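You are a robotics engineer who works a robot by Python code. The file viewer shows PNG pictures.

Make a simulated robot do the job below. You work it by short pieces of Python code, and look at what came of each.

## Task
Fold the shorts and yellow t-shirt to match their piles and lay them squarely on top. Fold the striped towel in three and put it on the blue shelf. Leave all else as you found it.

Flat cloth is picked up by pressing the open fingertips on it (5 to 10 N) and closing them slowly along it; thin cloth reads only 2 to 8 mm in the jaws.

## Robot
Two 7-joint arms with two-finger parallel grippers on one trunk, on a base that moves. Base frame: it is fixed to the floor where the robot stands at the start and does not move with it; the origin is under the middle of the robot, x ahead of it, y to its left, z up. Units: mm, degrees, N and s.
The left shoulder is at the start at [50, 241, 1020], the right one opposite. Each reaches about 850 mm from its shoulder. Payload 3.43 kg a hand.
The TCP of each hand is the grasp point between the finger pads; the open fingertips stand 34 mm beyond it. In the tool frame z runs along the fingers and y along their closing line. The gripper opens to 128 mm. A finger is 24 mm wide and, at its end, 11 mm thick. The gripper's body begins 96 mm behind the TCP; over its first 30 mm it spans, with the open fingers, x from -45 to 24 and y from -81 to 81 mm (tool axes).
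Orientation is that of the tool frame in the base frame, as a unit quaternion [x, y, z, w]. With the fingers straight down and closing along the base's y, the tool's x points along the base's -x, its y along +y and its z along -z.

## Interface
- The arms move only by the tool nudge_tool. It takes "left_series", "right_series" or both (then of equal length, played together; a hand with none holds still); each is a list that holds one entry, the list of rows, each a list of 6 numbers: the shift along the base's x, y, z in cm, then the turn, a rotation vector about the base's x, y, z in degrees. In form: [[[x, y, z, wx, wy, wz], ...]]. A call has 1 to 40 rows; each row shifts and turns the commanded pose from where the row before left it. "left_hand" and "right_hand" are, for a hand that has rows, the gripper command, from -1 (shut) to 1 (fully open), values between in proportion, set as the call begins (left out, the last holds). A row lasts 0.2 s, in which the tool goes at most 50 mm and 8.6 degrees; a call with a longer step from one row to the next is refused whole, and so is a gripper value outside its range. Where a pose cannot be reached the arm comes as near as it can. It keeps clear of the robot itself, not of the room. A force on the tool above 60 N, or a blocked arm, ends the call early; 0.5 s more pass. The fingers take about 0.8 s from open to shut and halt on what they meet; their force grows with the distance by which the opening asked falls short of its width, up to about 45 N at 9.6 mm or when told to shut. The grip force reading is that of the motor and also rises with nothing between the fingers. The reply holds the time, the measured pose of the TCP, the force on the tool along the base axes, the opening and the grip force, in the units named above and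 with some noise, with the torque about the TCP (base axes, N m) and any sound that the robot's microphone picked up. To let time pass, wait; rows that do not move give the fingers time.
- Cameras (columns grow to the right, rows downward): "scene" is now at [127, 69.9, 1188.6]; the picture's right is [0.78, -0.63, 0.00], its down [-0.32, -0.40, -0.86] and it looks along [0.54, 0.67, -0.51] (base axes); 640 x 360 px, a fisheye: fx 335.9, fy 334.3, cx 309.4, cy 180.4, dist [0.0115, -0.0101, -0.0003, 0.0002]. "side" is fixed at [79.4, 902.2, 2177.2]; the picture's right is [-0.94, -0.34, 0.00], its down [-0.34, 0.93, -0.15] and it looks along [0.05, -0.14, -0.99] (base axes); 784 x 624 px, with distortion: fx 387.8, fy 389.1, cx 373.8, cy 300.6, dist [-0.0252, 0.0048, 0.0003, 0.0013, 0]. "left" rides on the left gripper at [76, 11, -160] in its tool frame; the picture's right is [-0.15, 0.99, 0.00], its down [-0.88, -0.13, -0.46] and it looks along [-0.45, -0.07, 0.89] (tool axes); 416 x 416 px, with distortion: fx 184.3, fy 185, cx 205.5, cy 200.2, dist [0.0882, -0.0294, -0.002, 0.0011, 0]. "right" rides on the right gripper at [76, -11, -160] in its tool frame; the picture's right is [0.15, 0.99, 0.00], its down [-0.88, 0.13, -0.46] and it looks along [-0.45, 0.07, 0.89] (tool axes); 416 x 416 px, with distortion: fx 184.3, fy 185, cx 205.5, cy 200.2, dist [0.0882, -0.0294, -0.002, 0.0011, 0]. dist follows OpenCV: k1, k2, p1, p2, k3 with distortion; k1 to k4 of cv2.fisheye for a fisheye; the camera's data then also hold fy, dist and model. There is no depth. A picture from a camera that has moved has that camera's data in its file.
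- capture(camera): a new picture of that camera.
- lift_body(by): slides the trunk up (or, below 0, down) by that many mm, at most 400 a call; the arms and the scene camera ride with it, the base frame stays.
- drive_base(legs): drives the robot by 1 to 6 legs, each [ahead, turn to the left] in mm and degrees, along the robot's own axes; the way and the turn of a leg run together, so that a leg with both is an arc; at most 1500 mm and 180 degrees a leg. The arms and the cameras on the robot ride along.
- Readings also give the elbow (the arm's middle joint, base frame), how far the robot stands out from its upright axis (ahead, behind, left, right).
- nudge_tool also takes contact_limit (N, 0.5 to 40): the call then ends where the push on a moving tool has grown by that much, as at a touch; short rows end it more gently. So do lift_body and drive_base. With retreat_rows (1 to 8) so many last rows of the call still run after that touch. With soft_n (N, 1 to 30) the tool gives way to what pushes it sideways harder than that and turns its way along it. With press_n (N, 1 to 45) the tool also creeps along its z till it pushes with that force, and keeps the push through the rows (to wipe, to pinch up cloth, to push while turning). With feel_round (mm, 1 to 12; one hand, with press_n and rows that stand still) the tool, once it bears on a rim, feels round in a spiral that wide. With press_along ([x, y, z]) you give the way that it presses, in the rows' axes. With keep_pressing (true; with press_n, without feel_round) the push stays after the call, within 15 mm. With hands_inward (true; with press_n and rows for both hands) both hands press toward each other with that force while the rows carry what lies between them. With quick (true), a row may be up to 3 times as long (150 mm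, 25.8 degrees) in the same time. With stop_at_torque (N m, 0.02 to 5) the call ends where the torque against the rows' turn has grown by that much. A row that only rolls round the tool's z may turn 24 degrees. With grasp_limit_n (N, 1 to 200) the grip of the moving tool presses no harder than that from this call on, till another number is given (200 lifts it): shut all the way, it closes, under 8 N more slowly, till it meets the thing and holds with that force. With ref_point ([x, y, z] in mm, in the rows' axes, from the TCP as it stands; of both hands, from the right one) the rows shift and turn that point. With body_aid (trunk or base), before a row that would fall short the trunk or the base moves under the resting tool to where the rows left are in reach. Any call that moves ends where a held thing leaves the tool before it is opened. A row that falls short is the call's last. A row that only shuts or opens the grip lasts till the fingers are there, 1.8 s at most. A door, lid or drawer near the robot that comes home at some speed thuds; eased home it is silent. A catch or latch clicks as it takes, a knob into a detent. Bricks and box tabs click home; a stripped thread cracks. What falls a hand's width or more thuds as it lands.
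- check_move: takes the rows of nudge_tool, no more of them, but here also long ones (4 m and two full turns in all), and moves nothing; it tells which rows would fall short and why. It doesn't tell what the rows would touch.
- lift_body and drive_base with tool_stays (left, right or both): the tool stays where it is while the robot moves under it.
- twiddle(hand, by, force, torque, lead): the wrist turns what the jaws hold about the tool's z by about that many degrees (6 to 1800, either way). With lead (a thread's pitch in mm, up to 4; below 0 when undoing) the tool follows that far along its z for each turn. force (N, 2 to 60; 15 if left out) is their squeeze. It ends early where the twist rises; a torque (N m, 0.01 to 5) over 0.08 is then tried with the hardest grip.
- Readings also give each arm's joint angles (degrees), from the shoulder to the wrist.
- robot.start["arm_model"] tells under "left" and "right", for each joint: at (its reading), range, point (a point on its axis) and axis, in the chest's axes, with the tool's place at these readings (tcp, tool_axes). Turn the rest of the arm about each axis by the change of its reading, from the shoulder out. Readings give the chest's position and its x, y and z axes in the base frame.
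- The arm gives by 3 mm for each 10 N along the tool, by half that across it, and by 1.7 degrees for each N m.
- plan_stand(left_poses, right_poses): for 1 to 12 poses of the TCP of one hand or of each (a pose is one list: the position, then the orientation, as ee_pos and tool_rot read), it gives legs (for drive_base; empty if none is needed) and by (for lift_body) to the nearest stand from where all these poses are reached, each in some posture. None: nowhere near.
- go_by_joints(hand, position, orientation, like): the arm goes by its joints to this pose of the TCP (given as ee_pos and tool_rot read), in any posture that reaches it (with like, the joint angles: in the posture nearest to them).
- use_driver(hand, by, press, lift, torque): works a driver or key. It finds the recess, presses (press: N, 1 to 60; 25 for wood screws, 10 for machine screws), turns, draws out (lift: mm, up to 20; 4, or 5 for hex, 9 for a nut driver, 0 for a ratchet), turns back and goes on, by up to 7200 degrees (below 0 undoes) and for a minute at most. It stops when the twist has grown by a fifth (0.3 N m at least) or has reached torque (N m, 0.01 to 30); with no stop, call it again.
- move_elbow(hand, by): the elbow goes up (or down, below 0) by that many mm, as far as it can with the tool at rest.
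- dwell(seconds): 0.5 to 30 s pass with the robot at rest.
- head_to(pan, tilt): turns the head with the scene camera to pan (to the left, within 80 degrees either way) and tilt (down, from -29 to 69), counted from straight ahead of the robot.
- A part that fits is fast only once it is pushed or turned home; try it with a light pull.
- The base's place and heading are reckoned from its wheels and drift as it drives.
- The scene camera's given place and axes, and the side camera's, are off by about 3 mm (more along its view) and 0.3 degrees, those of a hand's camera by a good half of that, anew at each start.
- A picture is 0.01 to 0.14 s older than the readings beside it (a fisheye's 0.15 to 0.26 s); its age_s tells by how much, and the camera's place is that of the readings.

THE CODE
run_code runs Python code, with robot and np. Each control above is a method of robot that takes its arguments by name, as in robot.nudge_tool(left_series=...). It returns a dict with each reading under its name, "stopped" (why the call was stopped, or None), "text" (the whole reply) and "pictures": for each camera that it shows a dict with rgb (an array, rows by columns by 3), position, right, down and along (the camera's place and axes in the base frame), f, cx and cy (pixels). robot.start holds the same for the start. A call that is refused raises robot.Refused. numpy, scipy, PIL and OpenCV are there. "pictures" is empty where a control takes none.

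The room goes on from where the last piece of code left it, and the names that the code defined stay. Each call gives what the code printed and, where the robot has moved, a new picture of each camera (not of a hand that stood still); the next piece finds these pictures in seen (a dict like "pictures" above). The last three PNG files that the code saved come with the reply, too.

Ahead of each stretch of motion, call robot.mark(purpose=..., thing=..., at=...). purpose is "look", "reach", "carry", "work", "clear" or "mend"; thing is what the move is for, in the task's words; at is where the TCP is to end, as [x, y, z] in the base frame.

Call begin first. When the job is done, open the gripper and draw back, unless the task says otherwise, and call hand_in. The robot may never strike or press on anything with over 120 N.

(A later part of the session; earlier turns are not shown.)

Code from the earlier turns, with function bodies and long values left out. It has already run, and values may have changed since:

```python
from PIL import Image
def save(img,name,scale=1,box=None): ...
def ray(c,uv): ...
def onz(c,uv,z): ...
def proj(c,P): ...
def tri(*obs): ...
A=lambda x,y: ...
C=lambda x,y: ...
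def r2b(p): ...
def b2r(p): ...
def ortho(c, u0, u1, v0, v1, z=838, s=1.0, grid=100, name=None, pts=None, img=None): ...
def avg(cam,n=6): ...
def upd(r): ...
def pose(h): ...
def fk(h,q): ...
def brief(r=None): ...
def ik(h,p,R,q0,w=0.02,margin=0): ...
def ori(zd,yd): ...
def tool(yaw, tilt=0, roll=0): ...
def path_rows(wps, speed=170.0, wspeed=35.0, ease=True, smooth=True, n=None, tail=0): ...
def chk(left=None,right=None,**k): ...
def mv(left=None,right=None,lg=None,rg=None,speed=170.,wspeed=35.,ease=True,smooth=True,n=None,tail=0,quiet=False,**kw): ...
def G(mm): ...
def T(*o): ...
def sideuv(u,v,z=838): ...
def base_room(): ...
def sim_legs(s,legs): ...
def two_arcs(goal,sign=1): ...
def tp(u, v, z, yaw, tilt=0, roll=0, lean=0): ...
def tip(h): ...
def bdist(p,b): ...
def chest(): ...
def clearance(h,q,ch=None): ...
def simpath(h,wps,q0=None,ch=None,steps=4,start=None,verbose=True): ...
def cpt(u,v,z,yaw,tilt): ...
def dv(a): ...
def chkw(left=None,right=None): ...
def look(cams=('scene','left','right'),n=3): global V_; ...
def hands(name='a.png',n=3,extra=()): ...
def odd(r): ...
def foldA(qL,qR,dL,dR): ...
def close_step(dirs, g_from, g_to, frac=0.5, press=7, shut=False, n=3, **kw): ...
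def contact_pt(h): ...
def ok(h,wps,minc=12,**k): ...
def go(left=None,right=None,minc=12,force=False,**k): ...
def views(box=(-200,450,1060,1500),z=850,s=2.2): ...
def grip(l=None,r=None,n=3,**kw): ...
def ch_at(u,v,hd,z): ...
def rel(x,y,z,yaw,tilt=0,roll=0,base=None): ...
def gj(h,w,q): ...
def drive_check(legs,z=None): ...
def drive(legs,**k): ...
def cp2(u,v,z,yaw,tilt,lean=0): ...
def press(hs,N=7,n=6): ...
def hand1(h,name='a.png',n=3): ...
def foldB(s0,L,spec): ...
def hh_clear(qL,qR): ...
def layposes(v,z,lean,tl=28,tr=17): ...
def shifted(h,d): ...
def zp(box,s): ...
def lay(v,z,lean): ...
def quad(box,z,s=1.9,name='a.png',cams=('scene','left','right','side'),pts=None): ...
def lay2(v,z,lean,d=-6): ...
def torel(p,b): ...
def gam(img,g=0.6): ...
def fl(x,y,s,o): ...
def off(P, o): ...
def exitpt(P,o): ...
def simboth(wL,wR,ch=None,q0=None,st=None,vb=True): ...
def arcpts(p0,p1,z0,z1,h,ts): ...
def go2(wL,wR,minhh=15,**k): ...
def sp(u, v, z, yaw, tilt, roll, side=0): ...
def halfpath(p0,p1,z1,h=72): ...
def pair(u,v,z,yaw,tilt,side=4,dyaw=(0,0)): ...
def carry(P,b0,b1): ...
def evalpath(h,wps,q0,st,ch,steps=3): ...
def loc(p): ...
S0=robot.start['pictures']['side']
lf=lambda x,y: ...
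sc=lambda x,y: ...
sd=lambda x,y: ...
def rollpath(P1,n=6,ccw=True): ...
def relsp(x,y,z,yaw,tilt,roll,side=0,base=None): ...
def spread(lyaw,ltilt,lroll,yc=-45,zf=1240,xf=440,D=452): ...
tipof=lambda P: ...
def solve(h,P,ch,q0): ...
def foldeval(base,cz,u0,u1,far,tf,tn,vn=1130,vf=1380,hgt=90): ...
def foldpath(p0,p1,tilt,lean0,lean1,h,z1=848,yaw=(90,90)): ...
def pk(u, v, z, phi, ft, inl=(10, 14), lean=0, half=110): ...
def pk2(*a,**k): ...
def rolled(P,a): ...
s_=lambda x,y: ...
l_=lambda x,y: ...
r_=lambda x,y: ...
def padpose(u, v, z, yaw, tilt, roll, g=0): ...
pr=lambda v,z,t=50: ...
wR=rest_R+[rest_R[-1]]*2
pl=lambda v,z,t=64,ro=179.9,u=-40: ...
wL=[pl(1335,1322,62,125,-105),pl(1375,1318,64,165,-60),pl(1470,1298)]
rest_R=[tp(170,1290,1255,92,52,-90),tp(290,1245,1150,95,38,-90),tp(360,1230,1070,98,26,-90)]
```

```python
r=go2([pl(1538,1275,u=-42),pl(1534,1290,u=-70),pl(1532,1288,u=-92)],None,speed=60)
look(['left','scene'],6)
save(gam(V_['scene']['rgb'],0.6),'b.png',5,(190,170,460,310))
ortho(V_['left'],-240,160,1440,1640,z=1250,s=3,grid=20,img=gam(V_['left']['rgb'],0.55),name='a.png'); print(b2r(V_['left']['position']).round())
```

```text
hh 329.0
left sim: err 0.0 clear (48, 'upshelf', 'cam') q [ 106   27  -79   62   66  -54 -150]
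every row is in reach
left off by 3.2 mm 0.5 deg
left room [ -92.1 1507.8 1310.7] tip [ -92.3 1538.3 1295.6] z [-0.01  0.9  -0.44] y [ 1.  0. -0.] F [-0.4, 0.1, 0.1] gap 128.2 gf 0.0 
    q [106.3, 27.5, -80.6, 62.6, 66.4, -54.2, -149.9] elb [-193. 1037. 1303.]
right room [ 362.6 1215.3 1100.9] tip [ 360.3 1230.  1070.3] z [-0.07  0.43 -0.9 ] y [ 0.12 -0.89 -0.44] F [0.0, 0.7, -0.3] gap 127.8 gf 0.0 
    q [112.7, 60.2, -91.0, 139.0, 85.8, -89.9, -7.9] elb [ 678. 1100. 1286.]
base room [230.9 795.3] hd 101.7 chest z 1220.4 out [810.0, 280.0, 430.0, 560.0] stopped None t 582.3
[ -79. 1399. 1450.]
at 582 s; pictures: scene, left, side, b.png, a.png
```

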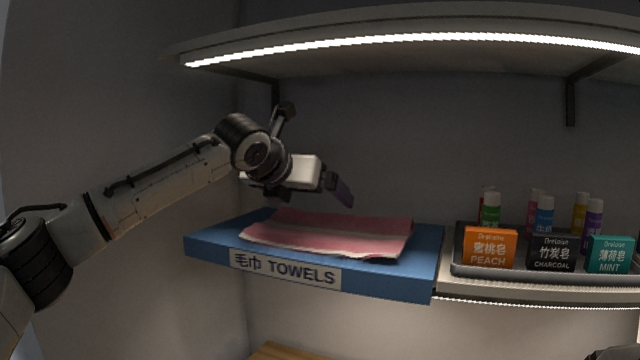

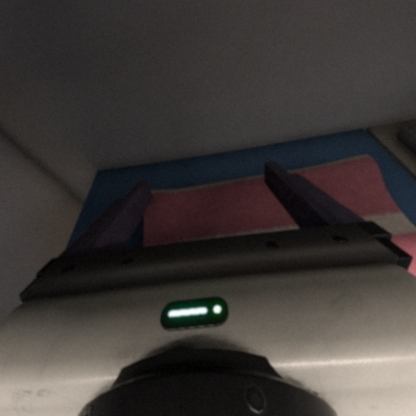

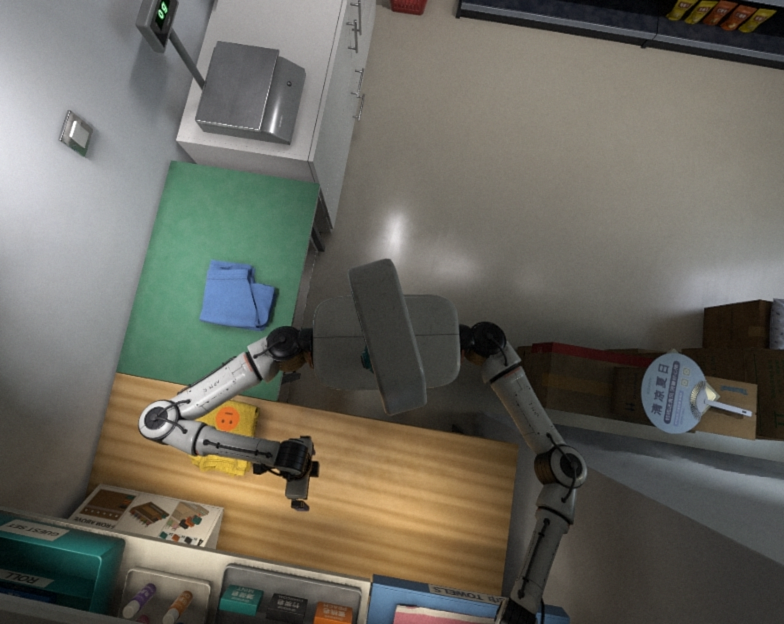

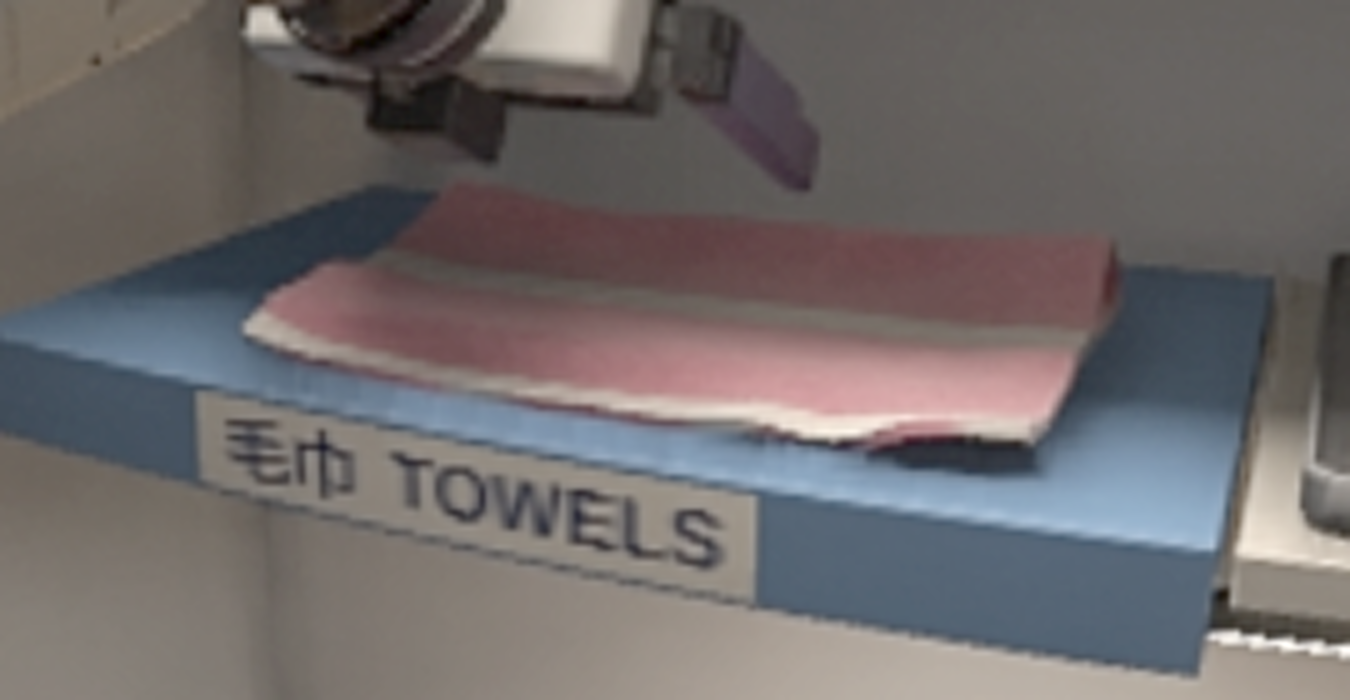

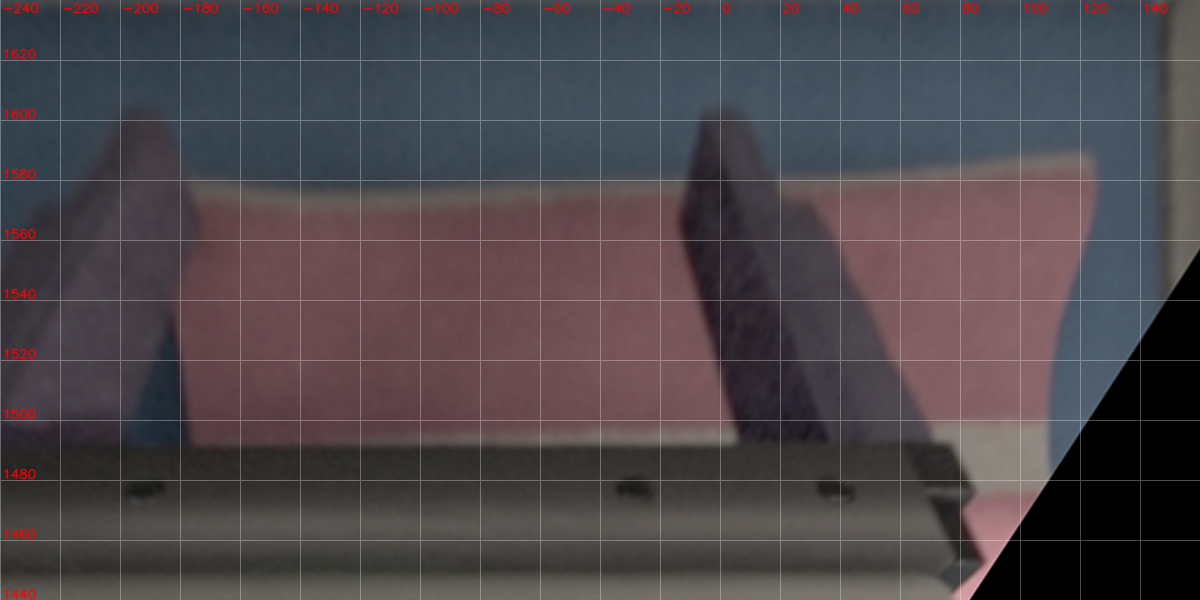

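```python
wL=[pl(1420,1302,u=-70),tp(-35,1310,1300,90,58,165),tp(0,1245,1200,92,44,135),tp(10,1215,1080,95,28,105)]
robot.mark(purpose='clear',thing='striped towel',at=wL[-1][0].tolist())
r=go2(wL,None,speed=150,wspeed=36)
look(['scene','side'],8)
save(gam(V_['scene']['rgb'],0.6),'b.png',5,(190,170,460,310))
a=ortho(S0,520,1120,560,1380,z=895,s=1.2,grid=0); b=ortho(V_['side'],520,1120,560,1380,z=895,s=1.2,grid=0)
Image.fromarray(np.hstack([a,b])).save('a.png')
Image.fromarray(np.hstack([S0['rgb'],V_['side']['rgb']])).save('c.png')
```

```text
hh 239.0
left sim: err 0.0 clear (48, 'upshelf', 'cam') q [101  43 -81 126  79 -92 -29]
every row is in reach
left room [  11.3 1199.2 1110.7] tip [   9.9 1215.1 1080.7] z [-0.04  0.47 -0.88] y [0.18 0.87 0.45] F [-1.2, -0.3, 0.3] gap 128.2 gf 0.0 
    q [100.4, 43.2, -80.0, 126.4, 78.9, -92.5, -29.1] elb [-257.  986. 1266.]
right room [ 362.9 1215.5 1100.9] tip [ 360.6 1230.2 1070.3] z [-0.07  0.43 -0.9 ] y [ 0.12 -0.89 -0.44] F [-0.9, 0.3, 1.0] gap 127.8 gf 0.0 
    q [112.8, 60.2, -90.9, 138.9, 86.0, -89.9, -7.9] elb [ 678. 1100. 1286.]
base room [230.9 795.3] hd 101.7 chest z 1219.8 out [520.0, 280.0, 500.0, 560.0] stopped None t 586.8
at 587 s; pictures: scene, left, side, b.png, a.png, c.png
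```

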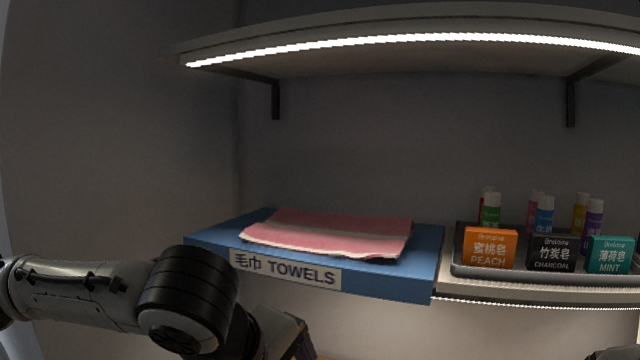

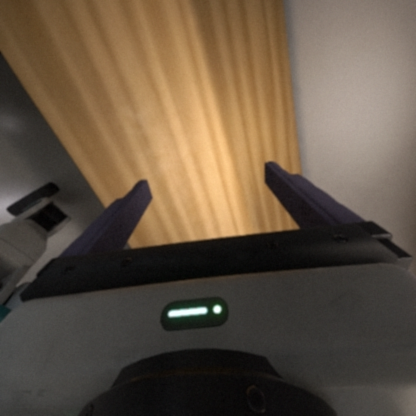

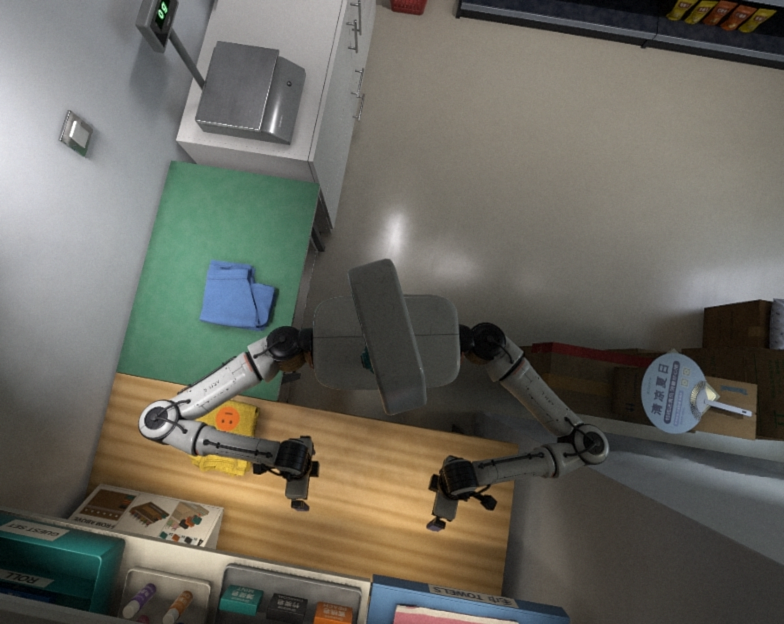

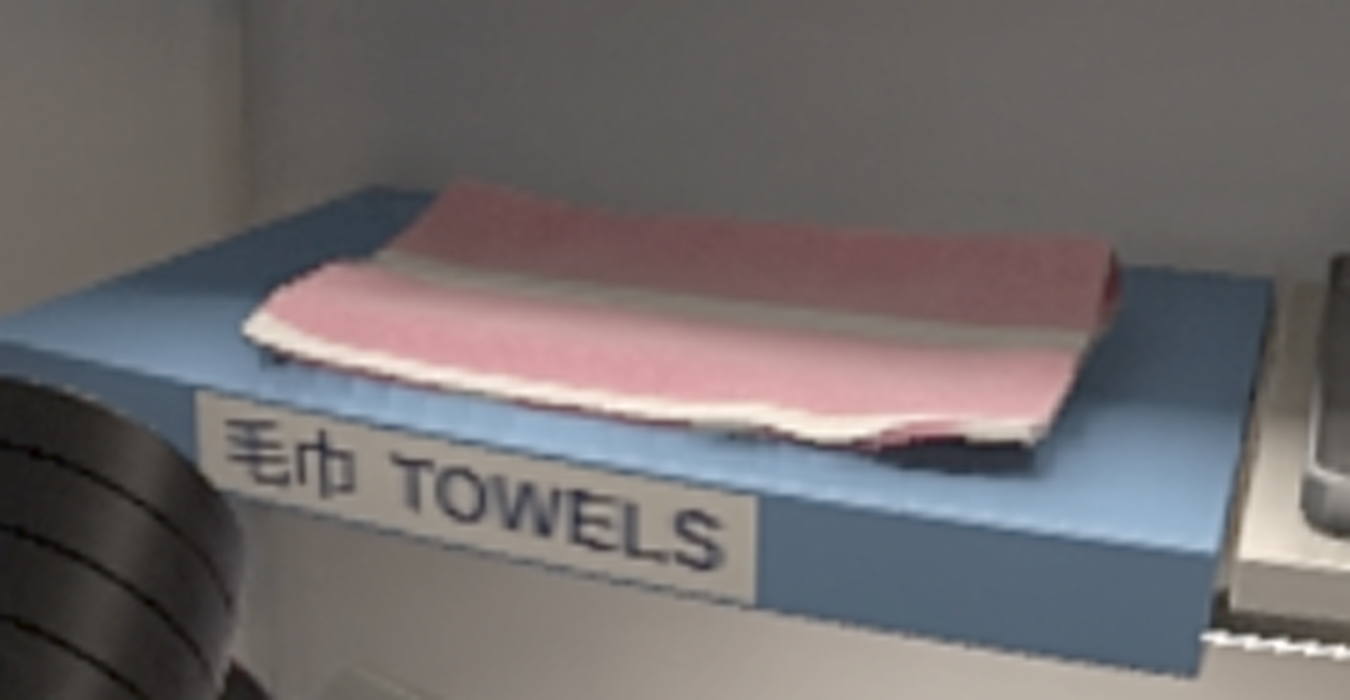

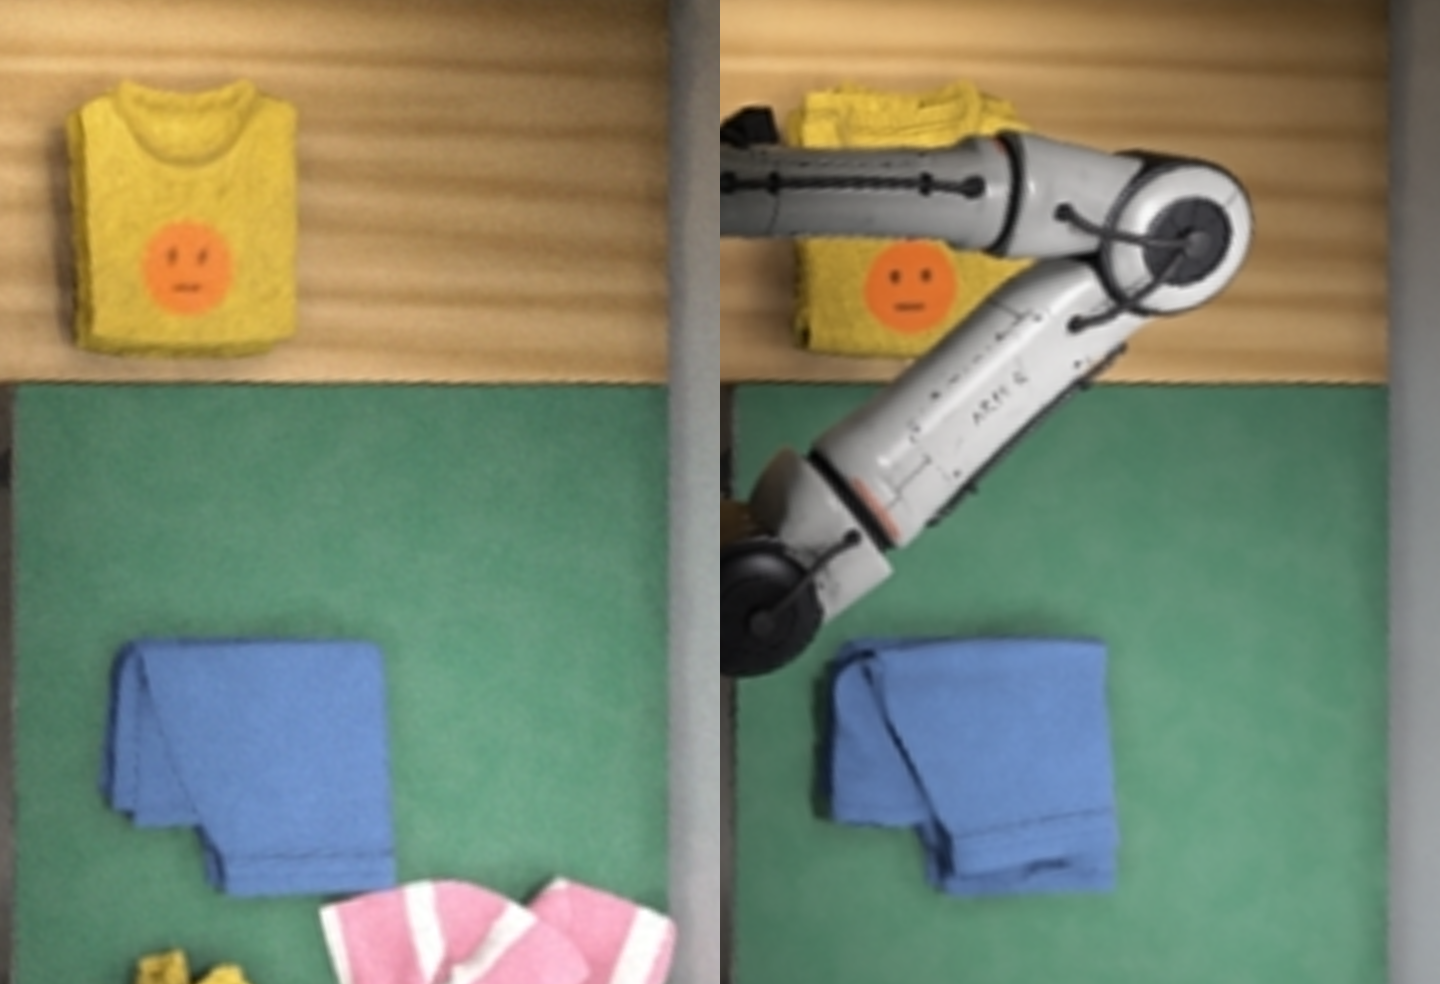

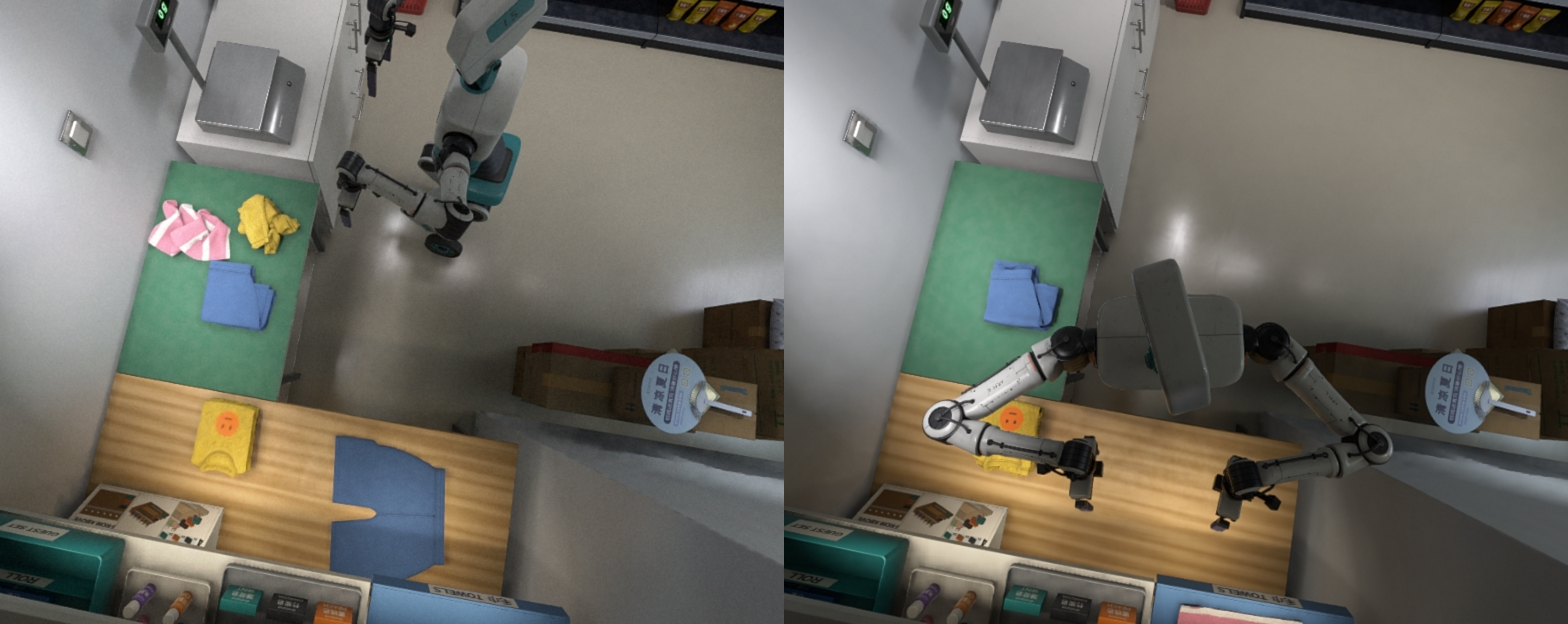

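Request:
hand_in()

```text
Handed in.
```

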